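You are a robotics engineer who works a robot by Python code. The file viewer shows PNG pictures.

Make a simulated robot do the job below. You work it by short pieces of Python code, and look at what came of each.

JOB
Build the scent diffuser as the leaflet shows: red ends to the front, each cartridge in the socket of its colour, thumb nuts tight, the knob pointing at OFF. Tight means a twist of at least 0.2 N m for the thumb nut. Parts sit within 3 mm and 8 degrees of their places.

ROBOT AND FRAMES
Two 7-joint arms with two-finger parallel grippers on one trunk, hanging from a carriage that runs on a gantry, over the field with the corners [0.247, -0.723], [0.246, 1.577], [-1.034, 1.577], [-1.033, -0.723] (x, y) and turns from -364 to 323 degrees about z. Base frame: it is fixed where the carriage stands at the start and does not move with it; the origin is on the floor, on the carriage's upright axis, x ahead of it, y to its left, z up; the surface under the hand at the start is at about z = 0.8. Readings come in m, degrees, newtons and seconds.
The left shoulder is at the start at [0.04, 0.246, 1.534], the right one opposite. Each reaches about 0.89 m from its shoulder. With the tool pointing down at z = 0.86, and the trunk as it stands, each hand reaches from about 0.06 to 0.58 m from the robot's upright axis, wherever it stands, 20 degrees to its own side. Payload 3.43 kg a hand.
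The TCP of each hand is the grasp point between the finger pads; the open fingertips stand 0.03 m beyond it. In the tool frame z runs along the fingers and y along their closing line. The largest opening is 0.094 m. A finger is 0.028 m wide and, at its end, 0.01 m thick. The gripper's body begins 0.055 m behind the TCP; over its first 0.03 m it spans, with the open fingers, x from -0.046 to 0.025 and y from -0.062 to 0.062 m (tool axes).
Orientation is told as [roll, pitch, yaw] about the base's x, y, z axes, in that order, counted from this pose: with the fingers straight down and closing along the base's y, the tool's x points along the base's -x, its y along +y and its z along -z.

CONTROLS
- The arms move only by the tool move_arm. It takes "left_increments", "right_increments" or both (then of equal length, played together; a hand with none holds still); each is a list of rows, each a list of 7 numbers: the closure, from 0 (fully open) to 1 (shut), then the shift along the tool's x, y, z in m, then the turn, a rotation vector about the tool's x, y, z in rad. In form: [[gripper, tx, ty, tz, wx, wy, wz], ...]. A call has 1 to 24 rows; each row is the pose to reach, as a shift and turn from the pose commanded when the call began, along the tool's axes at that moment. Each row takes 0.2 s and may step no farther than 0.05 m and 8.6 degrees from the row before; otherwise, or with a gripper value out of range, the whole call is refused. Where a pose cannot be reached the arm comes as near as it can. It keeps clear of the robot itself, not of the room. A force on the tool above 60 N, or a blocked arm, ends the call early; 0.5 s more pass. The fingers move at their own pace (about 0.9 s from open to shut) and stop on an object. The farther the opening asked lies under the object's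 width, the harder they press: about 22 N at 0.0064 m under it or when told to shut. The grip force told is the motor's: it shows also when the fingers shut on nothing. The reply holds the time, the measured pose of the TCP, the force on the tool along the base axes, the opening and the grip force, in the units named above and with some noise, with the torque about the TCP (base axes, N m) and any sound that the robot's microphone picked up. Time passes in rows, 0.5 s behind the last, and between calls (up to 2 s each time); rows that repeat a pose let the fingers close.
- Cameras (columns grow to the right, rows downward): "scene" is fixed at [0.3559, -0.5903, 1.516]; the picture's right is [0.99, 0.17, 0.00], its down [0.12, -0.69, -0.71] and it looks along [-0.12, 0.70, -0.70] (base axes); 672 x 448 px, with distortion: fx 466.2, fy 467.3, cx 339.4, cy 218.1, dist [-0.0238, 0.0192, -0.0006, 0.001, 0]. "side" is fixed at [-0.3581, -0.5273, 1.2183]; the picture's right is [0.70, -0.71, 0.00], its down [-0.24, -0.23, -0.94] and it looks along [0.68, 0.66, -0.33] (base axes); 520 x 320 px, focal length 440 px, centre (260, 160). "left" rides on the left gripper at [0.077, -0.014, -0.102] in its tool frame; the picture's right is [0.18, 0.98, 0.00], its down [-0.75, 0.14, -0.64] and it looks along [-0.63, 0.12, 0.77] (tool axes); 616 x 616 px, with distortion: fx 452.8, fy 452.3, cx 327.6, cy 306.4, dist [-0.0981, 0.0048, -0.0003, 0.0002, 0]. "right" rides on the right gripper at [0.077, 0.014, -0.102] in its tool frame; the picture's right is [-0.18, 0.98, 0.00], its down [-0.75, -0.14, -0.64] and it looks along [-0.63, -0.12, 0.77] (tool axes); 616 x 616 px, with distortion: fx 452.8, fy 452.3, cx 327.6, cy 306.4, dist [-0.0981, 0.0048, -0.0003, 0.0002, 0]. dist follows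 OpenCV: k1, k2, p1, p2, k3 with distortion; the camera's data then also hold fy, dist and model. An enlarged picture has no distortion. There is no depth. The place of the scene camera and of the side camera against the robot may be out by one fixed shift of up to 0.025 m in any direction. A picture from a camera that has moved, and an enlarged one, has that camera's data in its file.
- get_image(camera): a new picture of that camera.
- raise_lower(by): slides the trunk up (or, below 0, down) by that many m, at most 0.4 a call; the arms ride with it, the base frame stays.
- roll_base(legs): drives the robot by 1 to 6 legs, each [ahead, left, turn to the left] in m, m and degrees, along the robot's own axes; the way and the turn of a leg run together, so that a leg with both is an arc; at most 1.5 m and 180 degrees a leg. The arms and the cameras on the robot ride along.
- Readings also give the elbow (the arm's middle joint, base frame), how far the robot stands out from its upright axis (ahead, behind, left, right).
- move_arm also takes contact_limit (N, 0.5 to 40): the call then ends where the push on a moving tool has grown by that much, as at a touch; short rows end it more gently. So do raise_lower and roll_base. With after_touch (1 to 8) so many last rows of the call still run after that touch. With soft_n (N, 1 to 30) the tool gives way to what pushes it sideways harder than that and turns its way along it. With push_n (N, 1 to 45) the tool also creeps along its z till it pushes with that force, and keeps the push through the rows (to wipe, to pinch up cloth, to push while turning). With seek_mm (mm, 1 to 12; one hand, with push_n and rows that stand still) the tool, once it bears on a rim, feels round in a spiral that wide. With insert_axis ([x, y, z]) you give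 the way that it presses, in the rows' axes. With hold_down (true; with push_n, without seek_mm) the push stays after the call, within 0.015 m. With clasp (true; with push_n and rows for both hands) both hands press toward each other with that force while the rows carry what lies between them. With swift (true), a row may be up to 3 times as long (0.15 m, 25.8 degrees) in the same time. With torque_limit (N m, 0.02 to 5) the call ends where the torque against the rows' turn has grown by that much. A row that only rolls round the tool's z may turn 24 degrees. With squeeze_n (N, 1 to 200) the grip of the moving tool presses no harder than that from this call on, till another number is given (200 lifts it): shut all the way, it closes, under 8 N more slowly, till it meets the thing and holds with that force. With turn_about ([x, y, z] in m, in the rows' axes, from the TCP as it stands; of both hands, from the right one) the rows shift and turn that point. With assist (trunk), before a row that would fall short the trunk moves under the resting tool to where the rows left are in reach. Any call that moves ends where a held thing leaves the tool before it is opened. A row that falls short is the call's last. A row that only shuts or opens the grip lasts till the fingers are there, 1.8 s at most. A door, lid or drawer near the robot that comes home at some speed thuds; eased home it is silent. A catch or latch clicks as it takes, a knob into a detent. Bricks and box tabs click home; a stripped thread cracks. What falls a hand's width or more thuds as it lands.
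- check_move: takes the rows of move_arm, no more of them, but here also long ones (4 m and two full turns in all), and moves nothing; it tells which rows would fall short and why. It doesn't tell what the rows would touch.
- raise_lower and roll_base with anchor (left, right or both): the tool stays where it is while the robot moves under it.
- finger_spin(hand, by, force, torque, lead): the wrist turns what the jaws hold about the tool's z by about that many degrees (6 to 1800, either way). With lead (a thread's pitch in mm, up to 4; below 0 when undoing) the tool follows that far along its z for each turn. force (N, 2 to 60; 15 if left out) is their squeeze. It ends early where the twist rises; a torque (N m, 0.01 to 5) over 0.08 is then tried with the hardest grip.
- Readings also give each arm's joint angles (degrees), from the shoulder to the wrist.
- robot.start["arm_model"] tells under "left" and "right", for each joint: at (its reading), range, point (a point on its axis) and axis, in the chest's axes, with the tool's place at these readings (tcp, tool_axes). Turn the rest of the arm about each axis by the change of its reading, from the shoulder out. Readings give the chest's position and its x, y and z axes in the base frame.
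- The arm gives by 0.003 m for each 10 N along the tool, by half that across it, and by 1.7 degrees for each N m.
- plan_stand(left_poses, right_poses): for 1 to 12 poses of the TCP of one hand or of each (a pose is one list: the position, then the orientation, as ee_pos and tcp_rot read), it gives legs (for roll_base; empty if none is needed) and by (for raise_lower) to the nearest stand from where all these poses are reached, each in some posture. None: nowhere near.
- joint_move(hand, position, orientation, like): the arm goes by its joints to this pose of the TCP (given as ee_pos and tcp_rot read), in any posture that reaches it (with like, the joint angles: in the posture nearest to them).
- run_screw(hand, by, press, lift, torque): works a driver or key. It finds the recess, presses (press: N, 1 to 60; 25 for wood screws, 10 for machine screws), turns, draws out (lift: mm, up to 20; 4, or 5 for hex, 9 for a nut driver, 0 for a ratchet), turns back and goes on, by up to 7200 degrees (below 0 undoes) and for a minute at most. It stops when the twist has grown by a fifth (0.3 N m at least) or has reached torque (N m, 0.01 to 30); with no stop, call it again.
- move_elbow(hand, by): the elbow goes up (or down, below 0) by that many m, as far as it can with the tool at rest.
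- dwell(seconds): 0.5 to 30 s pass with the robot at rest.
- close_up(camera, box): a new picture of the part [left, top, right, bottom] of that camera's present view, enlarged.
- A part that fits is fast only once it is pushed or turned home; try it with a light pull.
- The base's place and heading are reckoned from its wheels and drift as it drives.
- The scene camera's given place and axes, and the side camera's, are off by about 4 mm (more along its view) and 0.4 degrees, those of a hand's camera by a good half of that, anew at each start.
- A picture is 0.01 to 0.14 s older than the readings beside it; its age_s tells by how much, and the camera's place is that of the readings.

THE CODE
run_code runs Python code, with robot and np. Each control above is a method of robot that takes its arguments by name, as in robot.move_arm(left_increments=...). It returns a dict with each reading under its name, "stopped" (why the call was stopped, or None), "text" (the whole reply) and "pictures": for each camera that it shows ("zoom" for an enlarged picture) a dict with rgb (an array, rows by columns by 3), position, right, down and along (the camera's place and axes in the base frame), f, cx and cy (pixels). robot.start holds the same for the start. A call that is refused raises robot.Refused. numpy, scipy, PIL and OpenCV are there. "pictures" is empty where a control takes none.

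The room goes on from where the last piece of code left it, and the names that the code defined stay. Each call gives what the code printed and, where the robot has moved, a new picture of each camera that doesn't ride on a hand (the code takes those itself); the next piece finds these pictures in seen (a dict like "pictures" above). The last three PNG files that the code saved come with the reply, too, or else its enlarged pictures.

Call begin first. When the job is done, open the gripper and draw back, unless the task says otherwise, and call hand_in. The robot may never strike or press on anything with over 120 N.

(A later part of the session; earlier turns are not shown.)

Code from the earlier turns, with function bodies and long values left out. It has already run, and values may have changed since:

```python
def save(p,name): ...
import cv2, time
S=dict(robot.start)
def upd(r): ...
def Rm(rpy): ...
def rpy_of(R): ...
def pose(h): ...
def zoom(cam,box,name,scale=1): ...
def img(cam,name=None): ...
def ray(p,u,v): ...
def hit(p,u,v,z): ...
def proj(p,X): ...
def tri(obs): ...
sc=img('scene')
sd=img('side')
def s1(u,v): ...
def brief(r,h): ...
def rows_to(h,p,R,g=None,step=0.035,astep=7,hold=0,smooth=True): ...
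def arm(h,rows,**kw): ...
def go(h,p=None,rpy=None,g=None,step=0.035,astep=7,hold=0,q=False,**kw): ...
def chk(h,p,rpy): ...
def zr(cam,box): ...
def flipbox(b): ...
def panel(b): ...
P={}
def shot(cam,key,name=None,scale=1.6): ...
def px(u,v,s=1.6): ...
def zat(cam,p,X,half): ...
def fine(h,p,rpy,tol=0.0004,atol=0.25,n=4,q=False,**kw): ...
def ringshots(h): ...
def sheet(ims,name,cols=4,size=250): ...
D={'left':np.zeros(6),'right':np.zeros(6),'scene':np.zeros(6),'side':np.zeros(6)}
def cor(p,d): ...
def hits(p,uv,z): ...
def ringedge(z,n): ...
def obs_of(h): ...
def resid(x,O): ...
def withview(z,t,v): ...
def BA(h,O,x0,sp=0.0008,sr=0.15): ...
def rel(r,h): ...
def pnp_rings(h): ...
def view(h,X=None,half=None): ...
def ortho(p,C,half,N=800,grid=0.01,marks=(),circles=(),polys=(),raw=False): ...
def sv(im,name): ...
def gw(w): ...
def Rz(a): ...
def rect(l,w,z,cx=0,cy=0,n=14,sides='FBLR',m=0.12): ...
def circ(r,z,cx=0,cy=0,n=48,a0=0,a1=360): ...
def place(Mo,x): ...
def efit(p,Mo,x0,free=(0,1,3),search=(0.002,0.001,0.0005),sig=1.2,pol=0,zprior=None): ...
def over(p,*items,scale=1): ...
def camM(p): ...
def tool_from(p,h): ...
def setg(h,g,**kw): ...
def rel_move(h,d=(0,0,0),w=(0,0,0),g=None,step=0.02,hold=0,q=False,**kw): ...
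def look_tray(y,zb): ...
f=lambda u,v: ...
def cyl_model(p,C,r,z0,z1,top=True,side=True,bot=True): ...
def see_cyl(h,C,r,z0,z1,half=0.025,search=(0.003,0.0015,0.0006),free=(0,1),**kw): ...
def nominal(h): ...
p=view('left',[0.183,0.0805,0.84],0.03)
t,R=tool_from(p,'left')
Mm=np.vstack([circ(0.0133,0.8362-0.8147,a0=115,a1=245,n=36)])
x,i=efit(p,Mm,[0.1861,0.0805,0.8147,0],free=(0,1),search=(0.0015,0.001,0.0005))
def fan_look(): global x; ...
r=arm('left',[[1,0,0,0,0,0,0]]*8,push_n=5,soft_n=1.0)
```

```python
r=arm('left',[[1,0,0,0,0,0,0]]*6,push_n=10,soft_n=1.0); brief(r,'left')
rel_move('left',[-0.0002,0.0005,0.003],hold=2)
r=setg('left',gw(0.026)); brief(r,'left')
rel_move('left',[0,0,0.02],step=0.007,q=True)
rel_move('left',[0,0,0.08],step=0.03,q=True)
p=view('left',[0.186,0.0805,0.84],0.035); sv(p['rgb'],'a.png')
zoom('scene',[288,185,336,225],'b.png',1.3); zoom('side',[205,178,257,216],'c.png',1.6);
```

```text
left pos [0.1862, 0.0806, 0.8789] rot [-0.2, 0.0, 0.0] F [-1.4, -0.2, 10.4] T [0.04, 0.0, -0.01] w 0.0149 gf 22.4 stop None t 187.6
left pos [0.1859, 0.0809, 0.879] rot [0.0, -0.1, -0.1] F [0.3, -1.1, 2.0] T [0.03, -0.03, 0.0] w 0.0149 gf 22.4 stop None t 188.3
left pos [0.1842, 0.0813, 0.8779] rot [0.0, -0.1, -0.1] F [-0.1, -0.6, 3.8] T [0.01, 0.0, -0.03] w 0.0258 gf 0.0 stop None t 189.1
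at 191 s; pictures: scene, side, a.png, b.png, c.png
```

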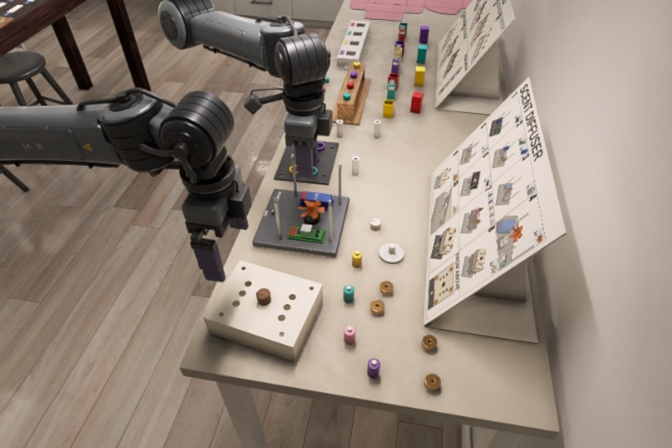

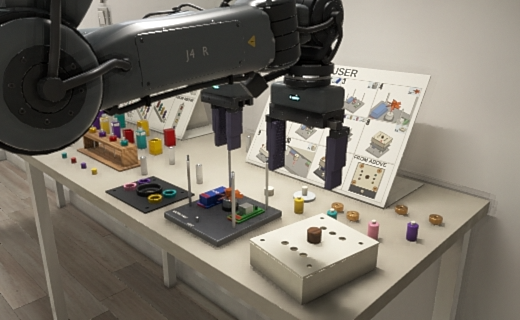

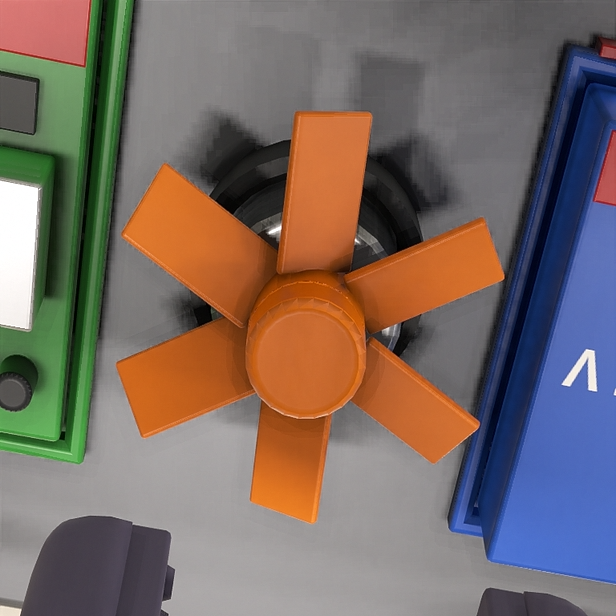

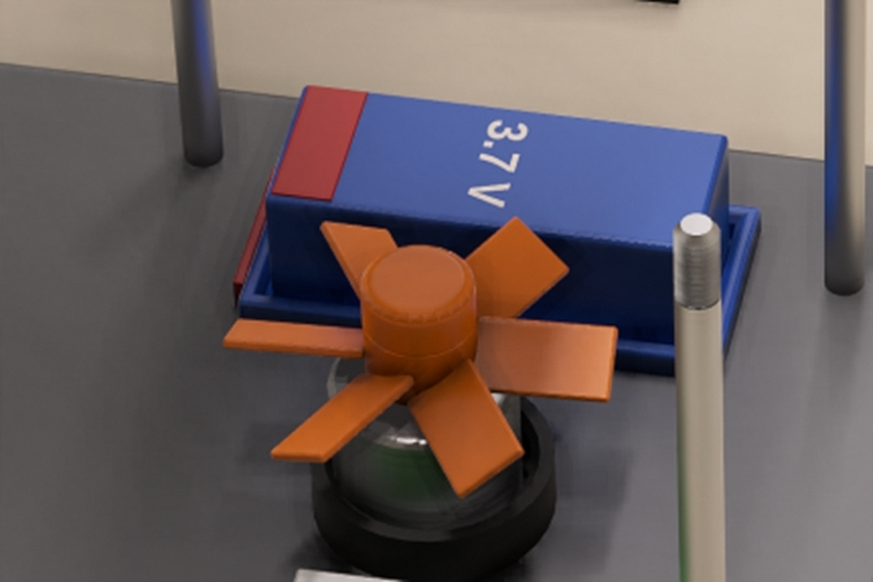

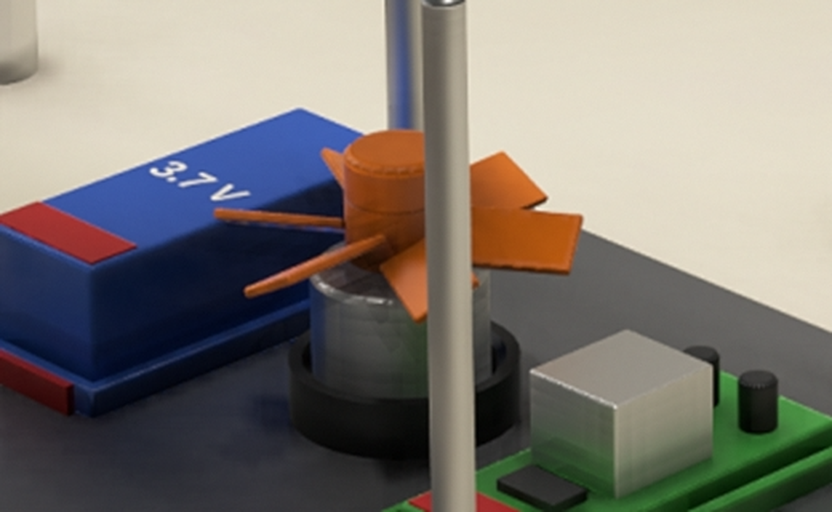

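```python
go('left',[0.25,0.34,0.985],[0,0,0],g=gw(0.094))
P['s1']=view('left')
go('left',[0.33,0.34,0.985],[0,0,-60])
P['s2']=view('left')
go('left',[0.39,0.35,0.975],[0,0,0])
P['s3']=view('left')
sv(np.hstack([P[k]['rgb'] for k in('s1','s2','s3')]),'a.png')
zoom('side',[235,125,285,175],'b.png',1.3);
```

```text
left pos [0.2467, 0.3239, 0.9857] rot [-0.3, 0.1, 0.0] F [-1.1, -0.2, 0.6] T [0.0, -0.02, -0.02] w 0.0938 gf 0.1 stop None t 193.1
    left hand out of reach, approached as far as the arm can row 8 (row 8: the arm would meet the robot's body; short by 0.014 m and 0.0 degrees)
left pos [0.2471, 0.3239, 0.986] rot [-0.2, 0.0, 0.0] F [0.3, 0.3, -0.7] T [-0.01, -0.02, -0.01] w 0.0938 gf 0.1 stop None t 193.4
    left hand out of reach, approached as far as the arm can row 1 (row 1: the arm would meet the robot's body; short by 0.01 m and 7.0 degrees)
left pos [0.3926, 0.353, 0.9772] rot [-0.2, 0.2, 0.0] F [-0.2, 0.5, -0.4] T [0.01, -0.03, 0.01] w 0.0938 gf 0.0 stop None t 194.9
at 195 s; pictures: scene, side, a.png, b.png
```

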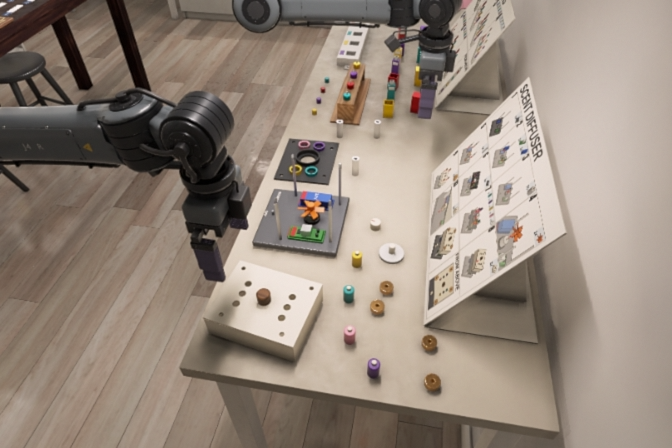

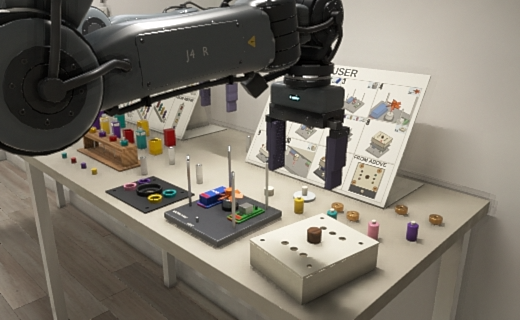

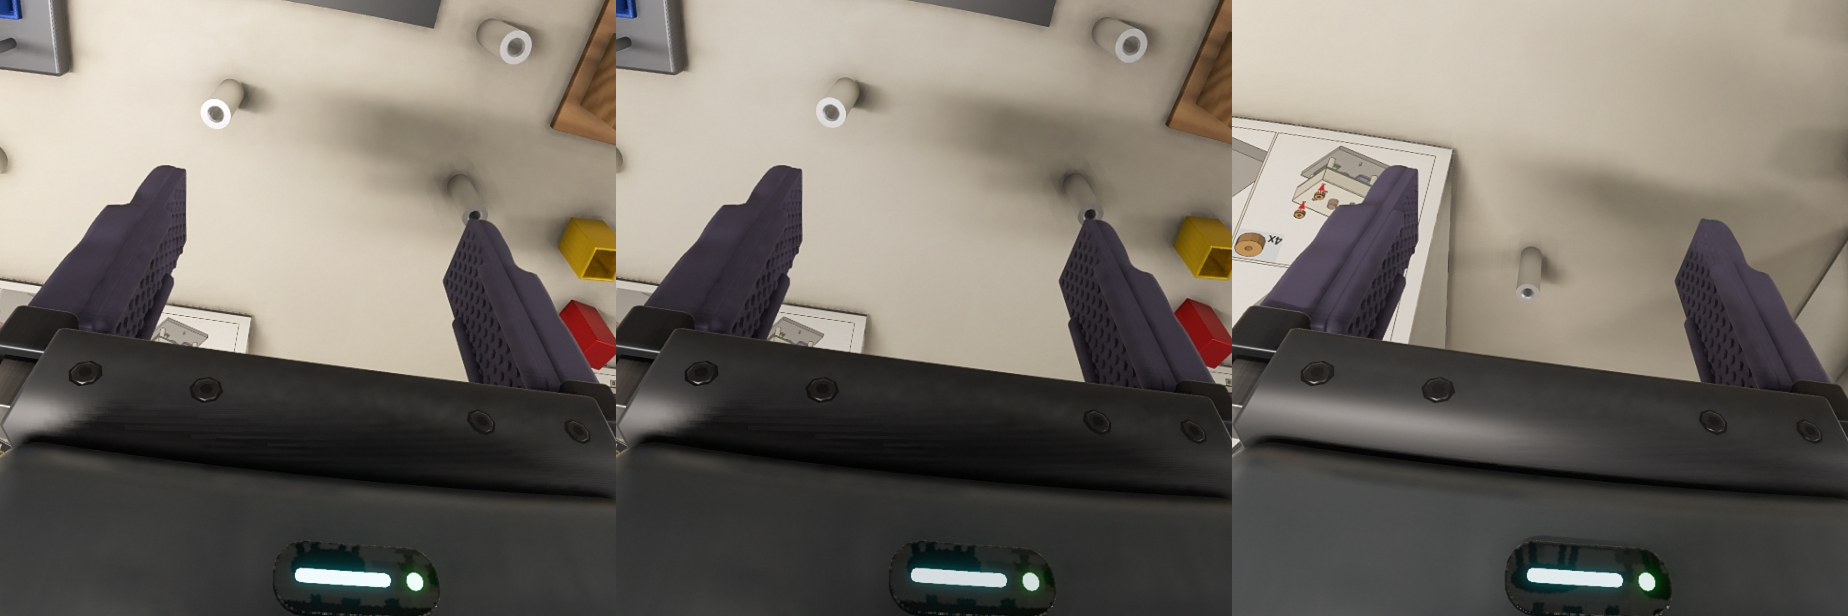

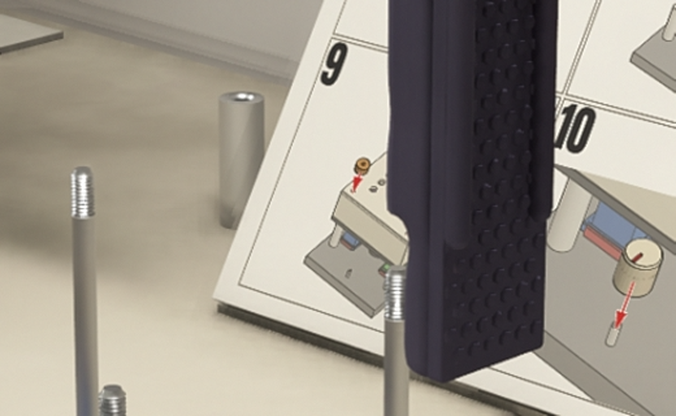

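```python
l4=cor(P['l4'],D['left']); l1=cor(P['l1'],D['left'])
SP={}
for n,a,b in [('A',(215,113),(336,489)),('B',(515,46),(695,424)),('C',(474,214),(660,584))]:
    X,e=tri([(P['s1'],*a),(l4,*px(*b))]); print(n,X,e); SP[n]=X
print('C2',tri([(P['p1'],213,187),(P['p3'],1678-1232,114)]))
print('D',hit(P['s3'],295,292,0.846), 'leaflet corner',hit(P['s3'],1451-1232,149,0.803))
for zt in (0.846,): print(chk('left',[0.475,0.34,0.862],[0,0,0])['text'])
print(S['chest position'])
```

```text
A [0.25035986 0.26334252 0.84239312] [0.0004, 0.0004]
B [0.18795982 0.40749407 0.84238564] [0.0008, 0.0008]
C [0.28156993 0.42164777 0.84296093] [0.0006, 0.0006]
C2 (array([0.28316888, 0.42196556, 0.84043305]), [0.0013, 0.0013])
D [0.49791026 0.35143263 0.846     ] leaflet corner [0.4274541  0.29023883 0.803     ]
left hand would fall short: row 1 (row 1: the arm is stretched; short by 0.01 m and 0.0 degrees; the last pose is in reach with the trunk moved by -0.15 m; with assist the robot looks for a place from which the rows are in reach)
[-0.1485, 0.0846, 1.4629]
at 195 s; pictures: scene, side
```

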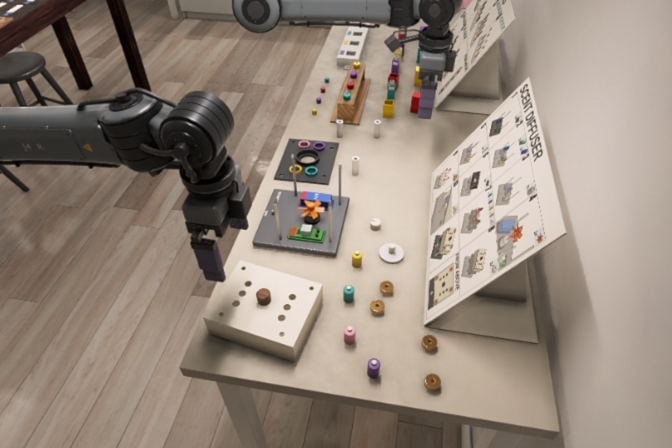

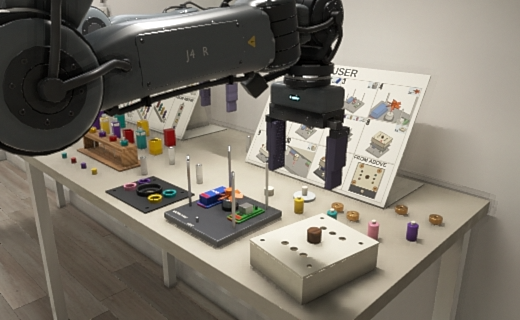

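```python
go('left',[0.32,0.30,0.96],[0,0,0],q=True)
r=upd(robot.raise_lower(by=0.06)); print(r['chest position'],r['left_ee_pos'],r['right_ee_pos'])
HS=0.0435
def hover_cyl(h,C,r,H,yaw,w,ztip,**kw):
    C=np.array([C[0],C[1],0.7997])
    go(h,[C[0],C[1],0.8+H+0.09],[0,0,yaw],g=gw(w),q=True)
    go(h,[C[0],C[1],0.8+H+0.042],[0,0,yaw],step=0.02,q=True)
    x,t,im,p=see_cyl(h,C,r,0.0004,H-0.0002,half=max(0.022,H*0.55),**kw)
    return x,t,im,p
x,t,im,p=hover_cyl('left',SP['A'],0.008,HS,0,0.030,0.83)
sv(np.hstack([im,ortho(p,[x[0],x[1],0.8+HS],0.012,N=616,grid=0.002)]),'a.png')
print(efit(p,cyl_model(p,x,0.008,0.0004,HS),[*x,0],free=(0,1,2)))
```

```text
[-0.148, 0.0859, 1.5204] [0.3191, 0.2996, 1.0165] [0.1154, -0.1603, 1.0609]
obj [0.2506 0.2627 0.7997] {'med': 0.022, 'inl': 0.78} tool [0.2477 0.2624 0.887 ] obj-tool mm [  2.9   0.3 -87.3] [-0.   0.2  0. ]
(array([0.25027527, 0.26261324, 0.80008807, 0.        ]), {'med': 0.035, 'inl': 0.81})
at 200 s; pictures: scene, side, a.png
```

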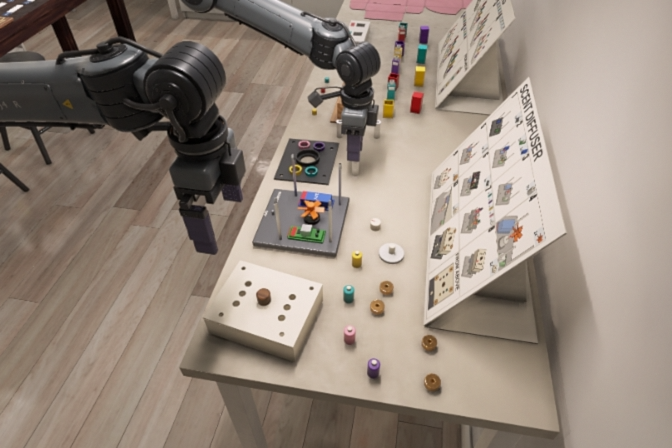

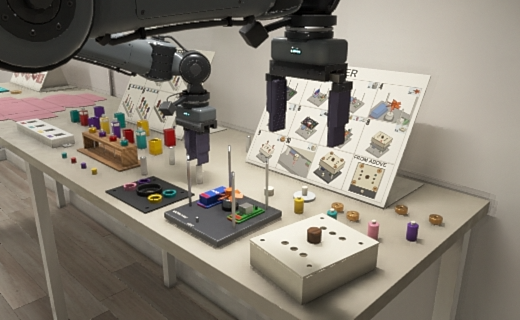

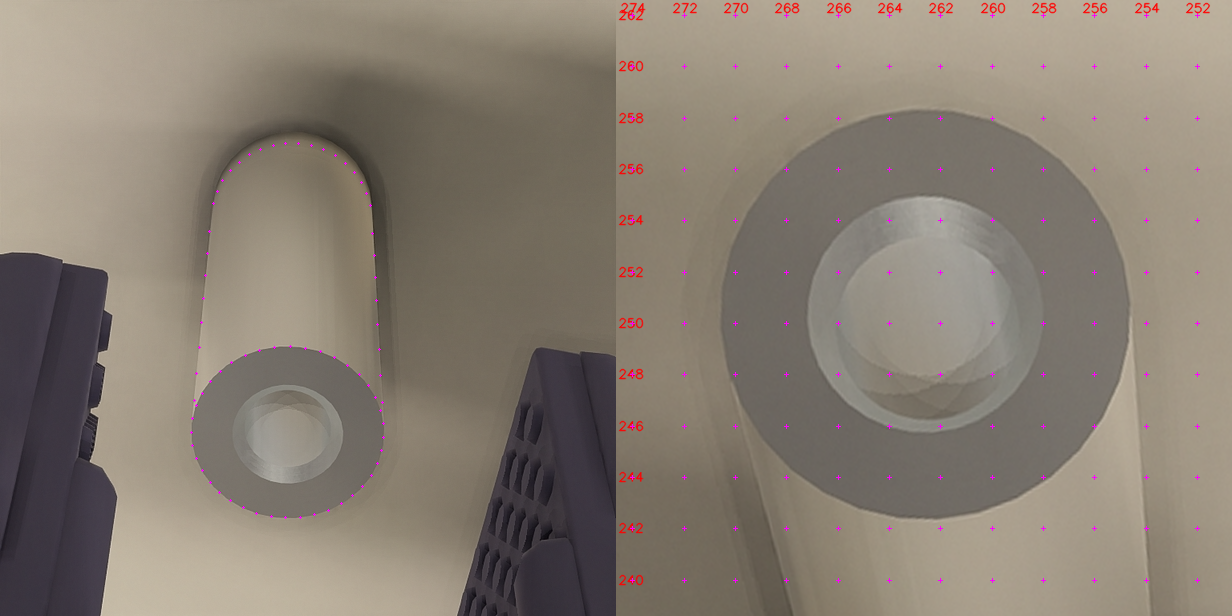

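```python
HS=0.045
def grab_cyl(h,x,t,r,H,ztcp,**kw):
    d=x-t
    rel_move(h,[d[0],d[1],-0.008],step=0.008,q=True)
    rel_move(h,[0,0,ztcp-S[h+'_ee_pos'][2]],step=0.004,contact_limit=3,q=True)
    x,t,im,p=see_cyl(h,x,r,0.0004,H-0.0002,half=max(0.022,H*0.6),**kw); d=x-t
    if np.linalg.norm(d[:2])>0.0009:
        rel_move(h,[d[0]*0.8,d[1]*0.8,0],q=True)
    r_=setg(h,1.0); brief(r_,h)
    x,t,im2,p=see_cyl(h,x,r,0.0004,H-0.0002,half=max(0.022,H*0.6),search=(0.002,0.001,0.0005),**kw)
    R=tool_from(p,h)[1]; off=R.T@(x-t)
    zz=(t[2]+S[h+'_ee_pos'][2])/2-0.7997
    return off,zz,np.hstack([im,im2])
off,zz,im=grab_cyl('left',x,t,0.008,HS,0.861); print(off,zz); sv(im,'a.png')
RODS={'FL':np.array([0.1363,0.1457]),'FR':np.array([0.1363,0.0157]),'BL':np.array([0.2359,0.1349]),'BR':np.array([0.2359,0.0263])}
ZB=0.8148; ZT=0.9255
def rod_model(p,C,z0=0,z1=0.095,r=0.00275):
    v=np.array(p['position'][:2])-np.array(C[:2]); a=np.degrees(np.arctan2(v[1],v[0])); out=[circ(r,z0,n=14,a0=a-75,a1=a+75)]
    for s in(1,-1):
        an=np.radians(a+s*88); zz=np.linspace(z0+0.003,z1,16)
        out.append(np.c_[np.full(16,r*np.cos(an)),np.full(16,r*np.sin(an)),zz,np.zeros(16),np.zeros(16),np.full(16,s)])
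    return np.vstack(out)
def see_rod(h,C,zb=None,z1=0.085,r=0.00275):
    zb=ZB if zb is None else zb
    C=np.array([C[0],C[1],zb]); p=view(h,C+[0,0,z1*0.75],0.028); Mo=rod_model(p,C,z1=z1,r=r)
    x,i=efit(p,Mo,[*C,0],free=(0,1),search=(0.0025,0.0012,0.0006)); t,R=tool_from(p,h)
    print('rod',np.round(x[:2],4),i,'tool',np.round(t,4),'rod-tool',np.round((x[:2]-t[:2])*1e3,1),np.round(rpy_of(R),1))
    return x[:3],t,R,over(p,(Mo,x)),p
rel_move('left',[0,0,0.02],step=0.01,q=True)
go('left',[0.25,0.26,1.01],[0,0,0],q=True)
go('left',[*RODS['BL'],1.01],[0,0,0],q=True)
go('left',[*RODS['BL'],ZT+zz+0.006],[0,0,0],step=0.01)
xr,t,R,im,p=see_rod('left',RODS['BL']); sv(im,'b.png')
def zoomX(cam,X,half,name=None,scale=1):
    p0=sc if cam=='scene' else sd
    u,v=proj(p0,np.array(X)+OFF[cam])[0]; hp=half*p0['f']/((np.array(X)-p0['position'])@p0['along'])
    Hh,W=p0['rgb'].shape[:2]; hp=max(hp,12); z=zr(cam,[u-hp*W/Hh,v-hp,u+hp*W/Hh,v+hp])
    if name: sv(cv2.resize(z['rgb'],None,fx=scale,fy=scale,interpolation=cv2.INTER_CUBIC),name)
    return z
OFF={'scene':np.array([-0.0045,0.0048,0.015]),'side':np.array([-0.0045,0.0048,0.015])}
def both(X,half,name):
    a=zoomX('scene',X,half)['rgb']; b=zoomX('side',X,half)['rgb']; b=cv2.resize(b,(728,448),interpolation=cv2.INTER_CUBIC)
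    sv(np.hstack([a,b]),name)
both([*RODS['BL'],ZT+0.005],0.03,'c.png')
```

```text
obj [0.2504 0.2625 0.7997] {'med': 0.081, 'inl': 0.85} tool [0.2502 0.2615 0.8616] obj-tool mm [  0.3   1.  -61.9] [-0.1  0.2  0. ]
left pos [0.2492, 0.2643, 0.8617] rot [-0.2, 0.3, 0.0] F [0.3, 0.6, -0.6] T [-0.01, 0.02, 0.0] w 0.015 gf 21.8 stop None t 202.9
obj [0.2496 0.2631 0.7997] {'med': 0.058, 'inl': 0.57} tool [0.2489 0.2632 0.8619] obj-tool mm [  0.7  -0.1 -62.2] [-0.1  0.3  0. ]
[-0.00102569  0.00010228  0.06218162] 0.06209298371756822
left pos [0.2375, 0.1354, 0.9933] rot [0.2, -0.1, -0.1] F [-0.2, -0.1, 0.3] T [0.01, -0.02, 0.0] w 0.015 gf 21.8 stop None t 207.5
rod [0.2354 0.1367] {'med': 0.076, 'inl': 0.67} tool [0.2365 0.136  0.9946] rod-tool [-1.1  0.7] [ 0.2 -0.  -0. ]
at 208 s; pictures: scene, side, a.png, b.png, c.png
```

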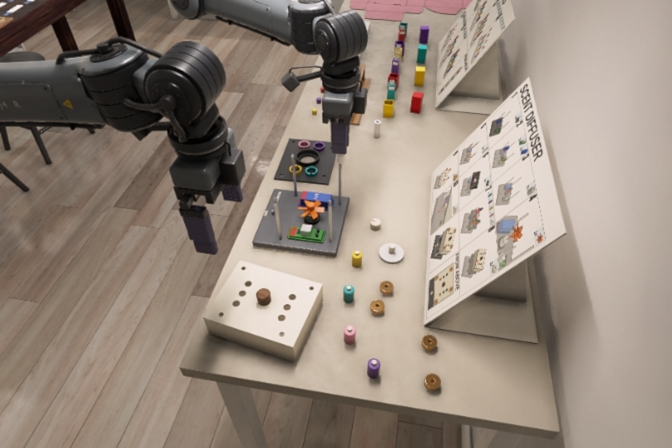

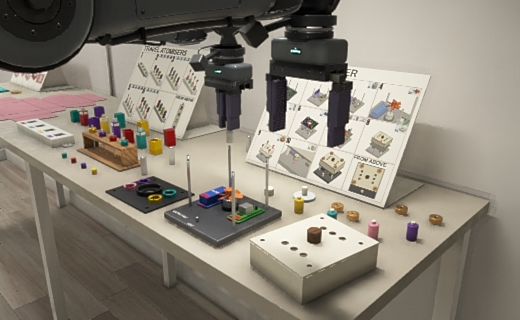

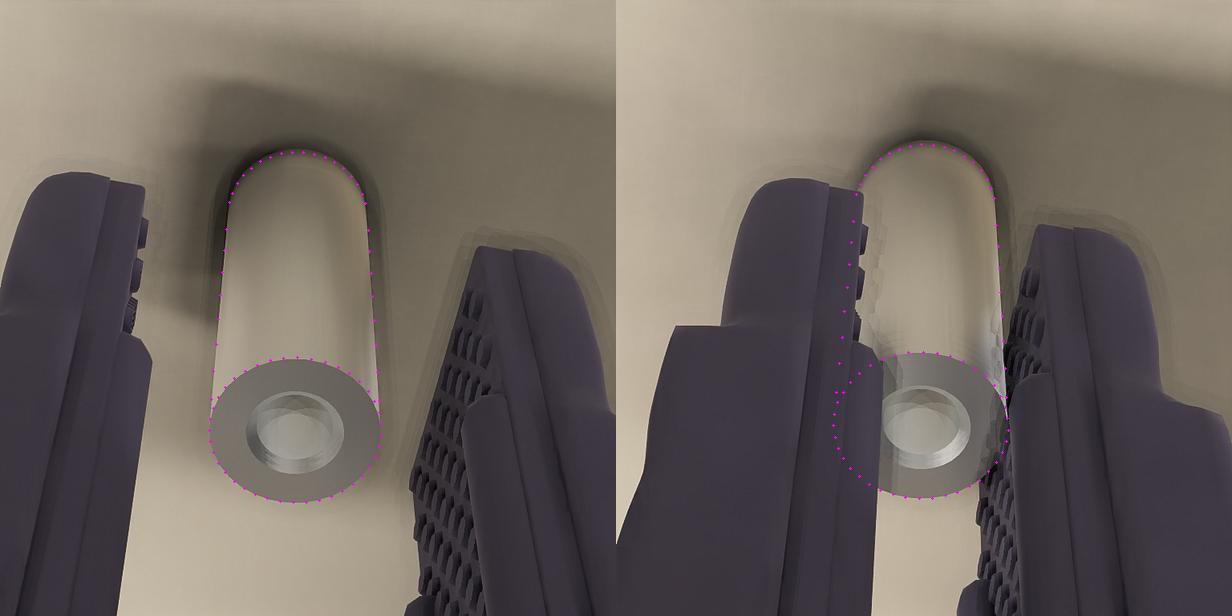

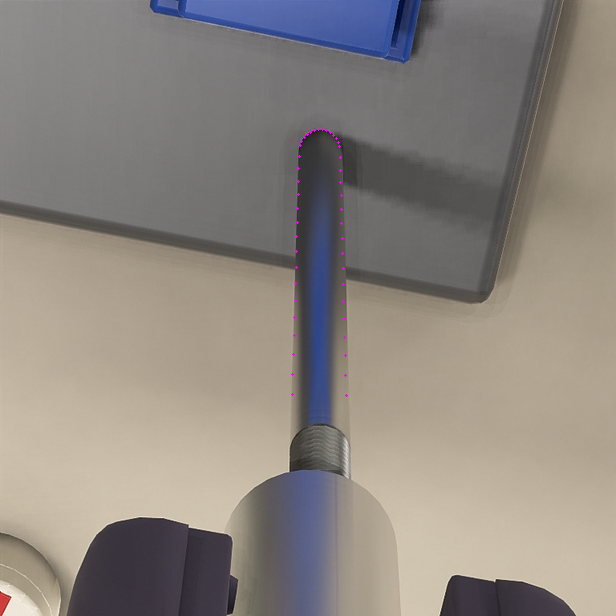

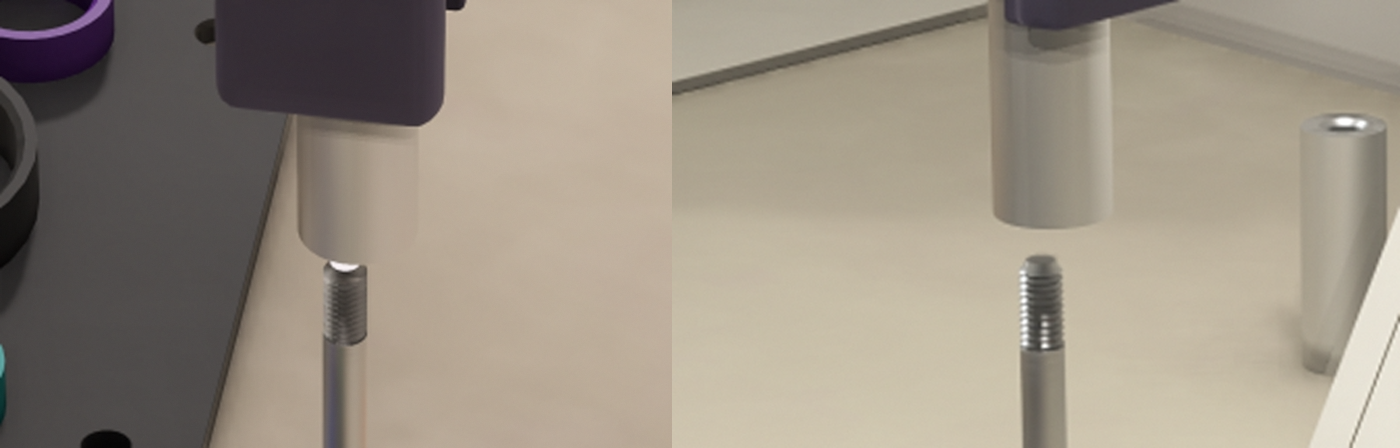

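```python
def align_rod(h,C,off,tol=0.0006,n=3,**kw):
    for k in range(n):
        xr,t,R,im,p=see_rod(h,C,**kw); d=xr-(t+R@off); d[2]=0
        print('   miss mm',np.round(d[:2]*1e3,2))
        if np.linalg.norm(d)<tol or k==n-1: break
        rel_move(h,d*0.9,q=True)
    return xr,im
xr,im=align_rod('left',RODS['BL'],off)
both([*RODS['BL'],ZT+0.005],0.03,'a.png')
r=rel_move('left',[0,0,-0.018],step=0.001,contact_limit=4)
both([*RODS['BL'],ZT+0.005],0.03,'b.png')
```

```text
rod [0.2354 0.1367] {'med': 0.085, 'inl': 0.67} tool [0.2365 0.136  0.9946] rod-tool [-1.1  0.7] [ 0.2 -0.  -0. ]
   miss mm [-2.14  0.45]
rod [0.2347 0.1353] {'med': 0.076, 'inl': 0.72} tool [0.2346 0.135  0.9933] rod-tool [0.1 0.3] [ 0.2 -0.  -0. ]
   miss mm [-0.93 -0.05]
rod [0.2342 0.1353] {'med': 0.088, 'inl': 0.65} tool [0.2339 0.1354 0.9952] rod-tool [ 0.3 -0.1] [ 0.1 -0.   0. ]
   miss mm [-0.74 -0.32]
left pos [0.2345, 0.1375, 0.9778] rot [0.0, -0.1, -0.1] F [1.2, -2.0, -0.5] T [-0.09, -0.04, -0.01] w 0.015 gf 21.7 stop None t 212.4
at 212 s; pictures: scene, side, a.png, b.png
```

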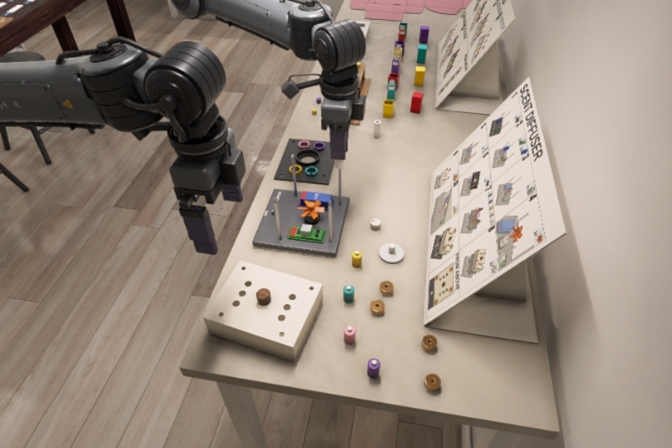

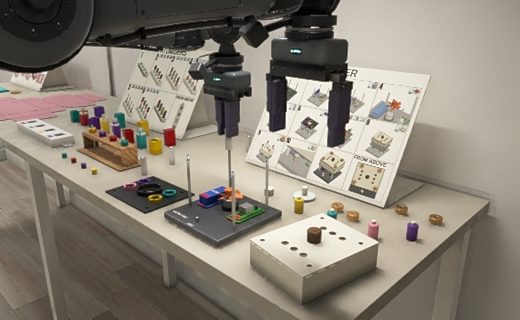

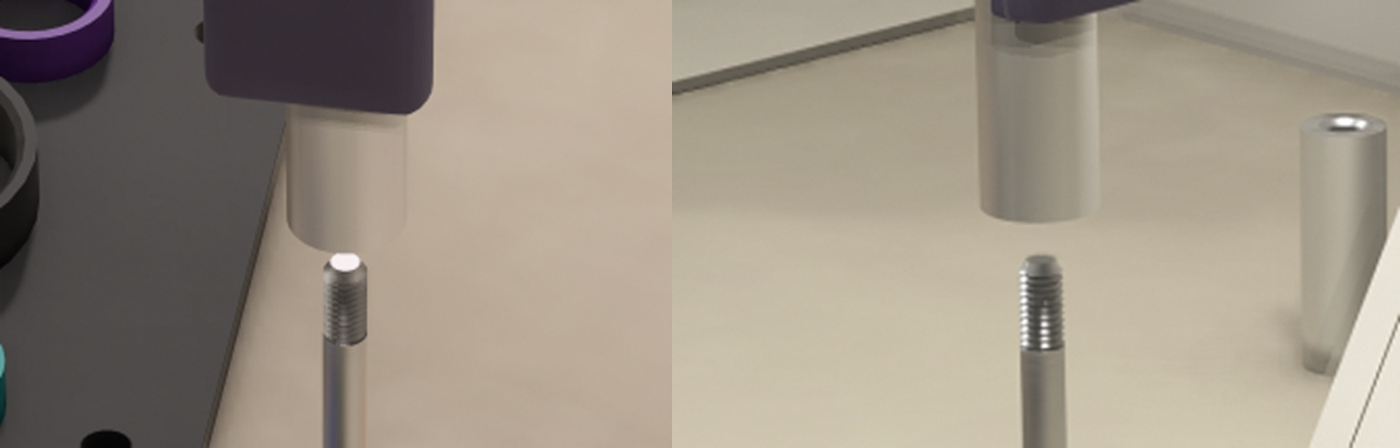

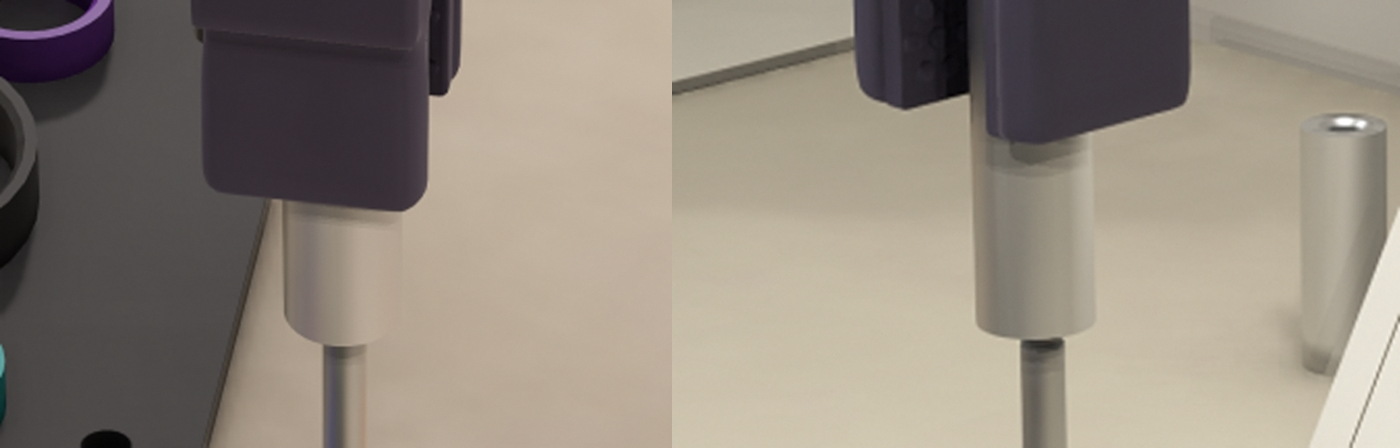

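```python
def slide_down(h,ztarget,step=0.006,soft=1.5):
    while True:
        dz=S[h+'_ee_pos'][2]-ztarget
        if dz<0.0015: break
        r=rel_move(h,[0,0,-min(dz,0.036)],step=step,soft_n=soft)
        if r['stopped'] or abs(r[h+'_force'][2])>6 or dz<0.036: break
    return r
rel_move('left',[0.0003,-0.0006,0],q=True)
r=slide_down('left',ZB+zz+0.003)
both([*RODS['BL'],ZB+0.03],0.04,'a.png')
```

```text
left pos [0.2353, 0.1367, 0.9431] rot [0.1, -0.1, -0.1] F [0.8, -0.5, 0.2] T [0.01, -0.05, 0.0] w 0.015 gf 22.4 stop None t 214.2
left pos [0.2346, 0.1364, 0.9061] rot [0.2, -0.1, -0.1] F [2.0, 0.2, 0.8] T [0.0, 0.0, 0.05] w 0.015 gf 22.2 stop None t 216.1
left pos [0.2349, 0.1364, 0.8807] rot [0.1, -0.2, -0.1] F [2.0, 0.5, 0.7] T [-0.01, -0.04, -0.01] w 0.015 gf 22.3 stop None t 217.5
at 217 s; pictures: scene, side, a.png
```

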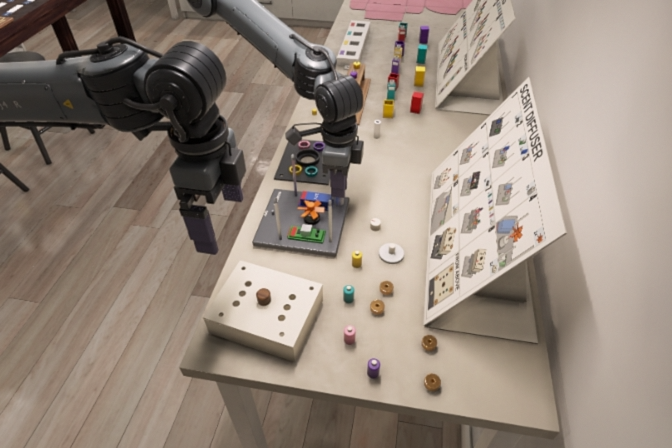

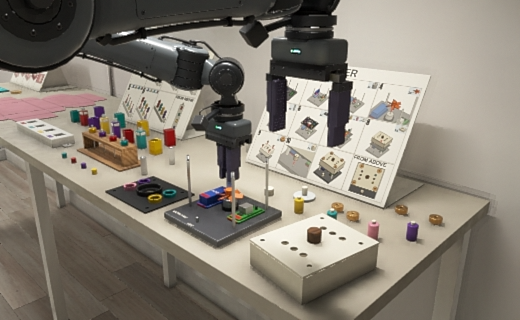

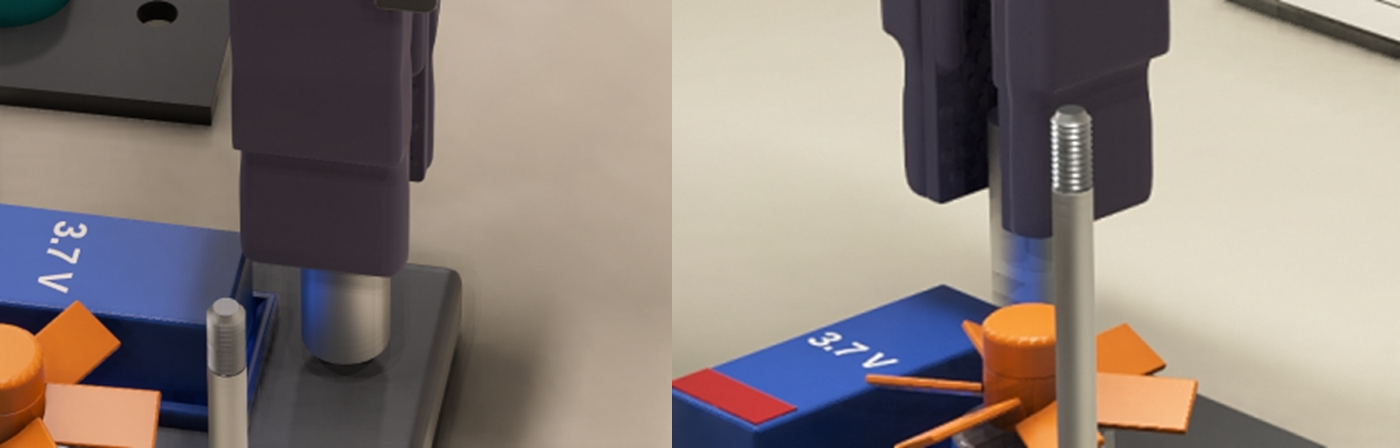

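```python
def seat_release(h,w,push=4,up=0.115,n=5):
    r=arm(h,[[1,0,0,0,0,0,0]]*n,push_n=push,soft_n=1.0); brief(r,h)
    rel_move(h,[0,0,push*0.0003],q=True)
    r=setg(h,gw(w)); 
    rel_move(h,[0,0,0.02],step=0.007,q=True)
    rel_move(h,[0,0,up-0.02],step=0.02)
seat_release('left',0.030)
both([*RODS['BL'],ZB+0.03],0.04,'a.png')
go('left',[0.22,0.33,0.99],[0,0,0],q=True)
x,t,im,p=hover_cyl('left',SP['B'],0.008,HS,0,0.030,0.83); sv(np.hstack([im,img('left')['rgb']]),'b.png')
```

```text
left pos [0.2336, 0.1366, 0.877] rot [0.2, 0.0, -0.1] F [-0.8, -0.1, 6.8] T [-0.01, 0.13, -0.01] w 0.015 gf 21.7 stop None t 218.6
left pos [0.2352, 0.1359, 0.9914] rot [0.0, 0.0, -0.1] F [0.1, 0.5, -0.6] T [-0.01, 0.02, 0.02] w 0.03 gf 0.0 stop None t 222.4
obj [0.187  0.4067 0.7997] {'med': 0.09, 'inl': 0.86} tool [0.1875 0.4081 0.8886] obj-tool mm [ -0.6  -1.4 -88.9] [-0.1  0.1  0.3]
at 226 s; pictures: scene, side, a.png, b.png
```

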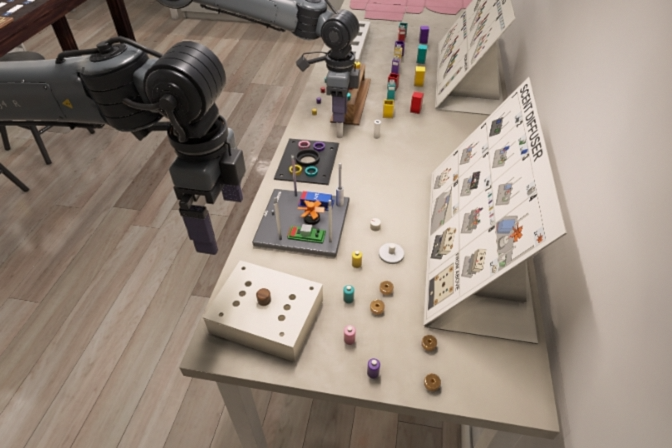

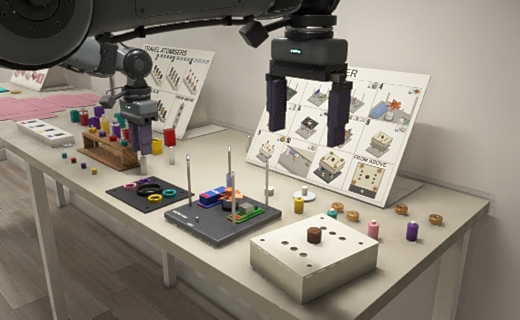

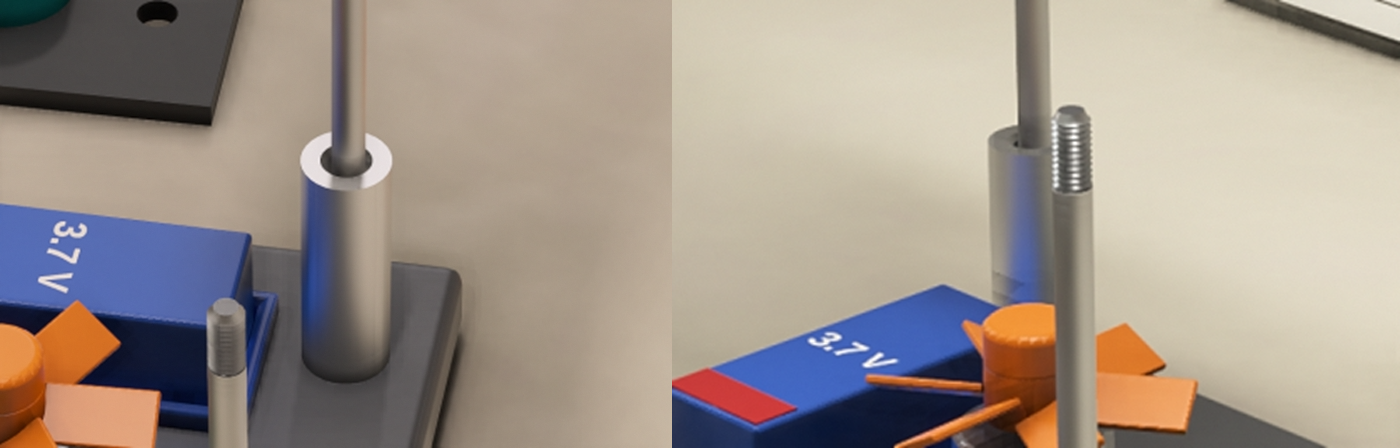

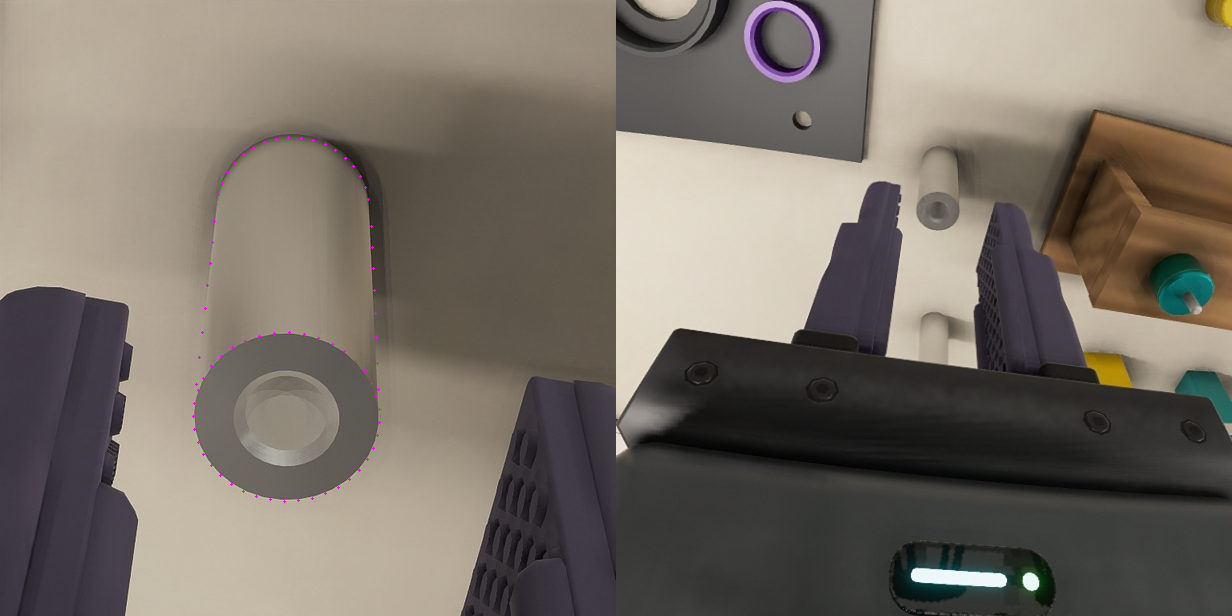

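```python
off,zz,im=grab_cyl('left',x,t,0.008,HS,0.861); print(off,zz); sv(im,'a.png')
def to_rod(h,n,via):
    rel_move(h,[0,0,0.02],step=0.01,q=True)
    p0=np.array(S[h+'_ee_pos']); go(h,[p0[0],p0[1],0.96],[0,0,0],q=True)
    go(h,[*via,1.012],[0,0,0],q=True)
    C=RODS[n]-(Rm([0,0,0])@off)[:2]
    go(h,[*C,1.012],[0,0,0],q=True)
    go(h,[*C,ZT+zz+0.004],[0,0,0],step=0.01,q=True)
    xr,im=align_rod(h,RODS[n],off); sv(im,'b.png')
    both([*RODS[n],ZT+0.005],0.03,'c.png')
to_rod('left','BR',[0.23,0.25])
```

```text
obj [0.1879 0.4075 0.7997] {'med': 0.104, 'inl': 0.8} tool [0.1883 0.408  0.8624] obj-tool mm [ -0.4  -0.5 -62.7] [-0.1  0.1  0.3]
left pos [0.188, 0.4092, 0.8625] rot [-0.1, 0.0, 0.3] F [-0.2, 0.5, -0.2] T [0.0, -0.02, 0.0] w 0.0147 gf 21.7 stop None t 229.3
obj [0.188  0.4079 0.7997] {'med': 0.148, 'inl': 0.5} tool [0.1885 0.408  0.8625] obj-tool mm [ -0.5  -0.  -62.8] [-0.1  0.1  0.3]
[3.50901056e-04 5.26339553e-05 6.28411580e-02] 0.06282022001627674
rod [0.2355 0.027 ] {'med': 0.1, 'inl': 0.7} tool [0.237  0.0261 0.9913] rod-tool [-1.5  0.9] [-0.2 -0.5 -0.2]
   miss mm [-1.68  1.12]
rod [0.2345 0.0264] {'med': 0.099, 'inl': 0.76} tool [0.2358 0.0264 0.9913] rod-tool [-1.2 -0. ] [-0.2 -0.5 -0.1]
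   miss mm [-1.42  0.18]
rod [0.2342 0.0258] {'med': 0.102, 'inl': 0.63} tool [0.2343 0.027  0.9925] rod-tool [-0.1 -1.2] [-0.3 -0.5 -0.2]
   miss mm [-0.29 -0.91]
at 237 s; pictures: scene, side, a.png, b.png, c.png
```

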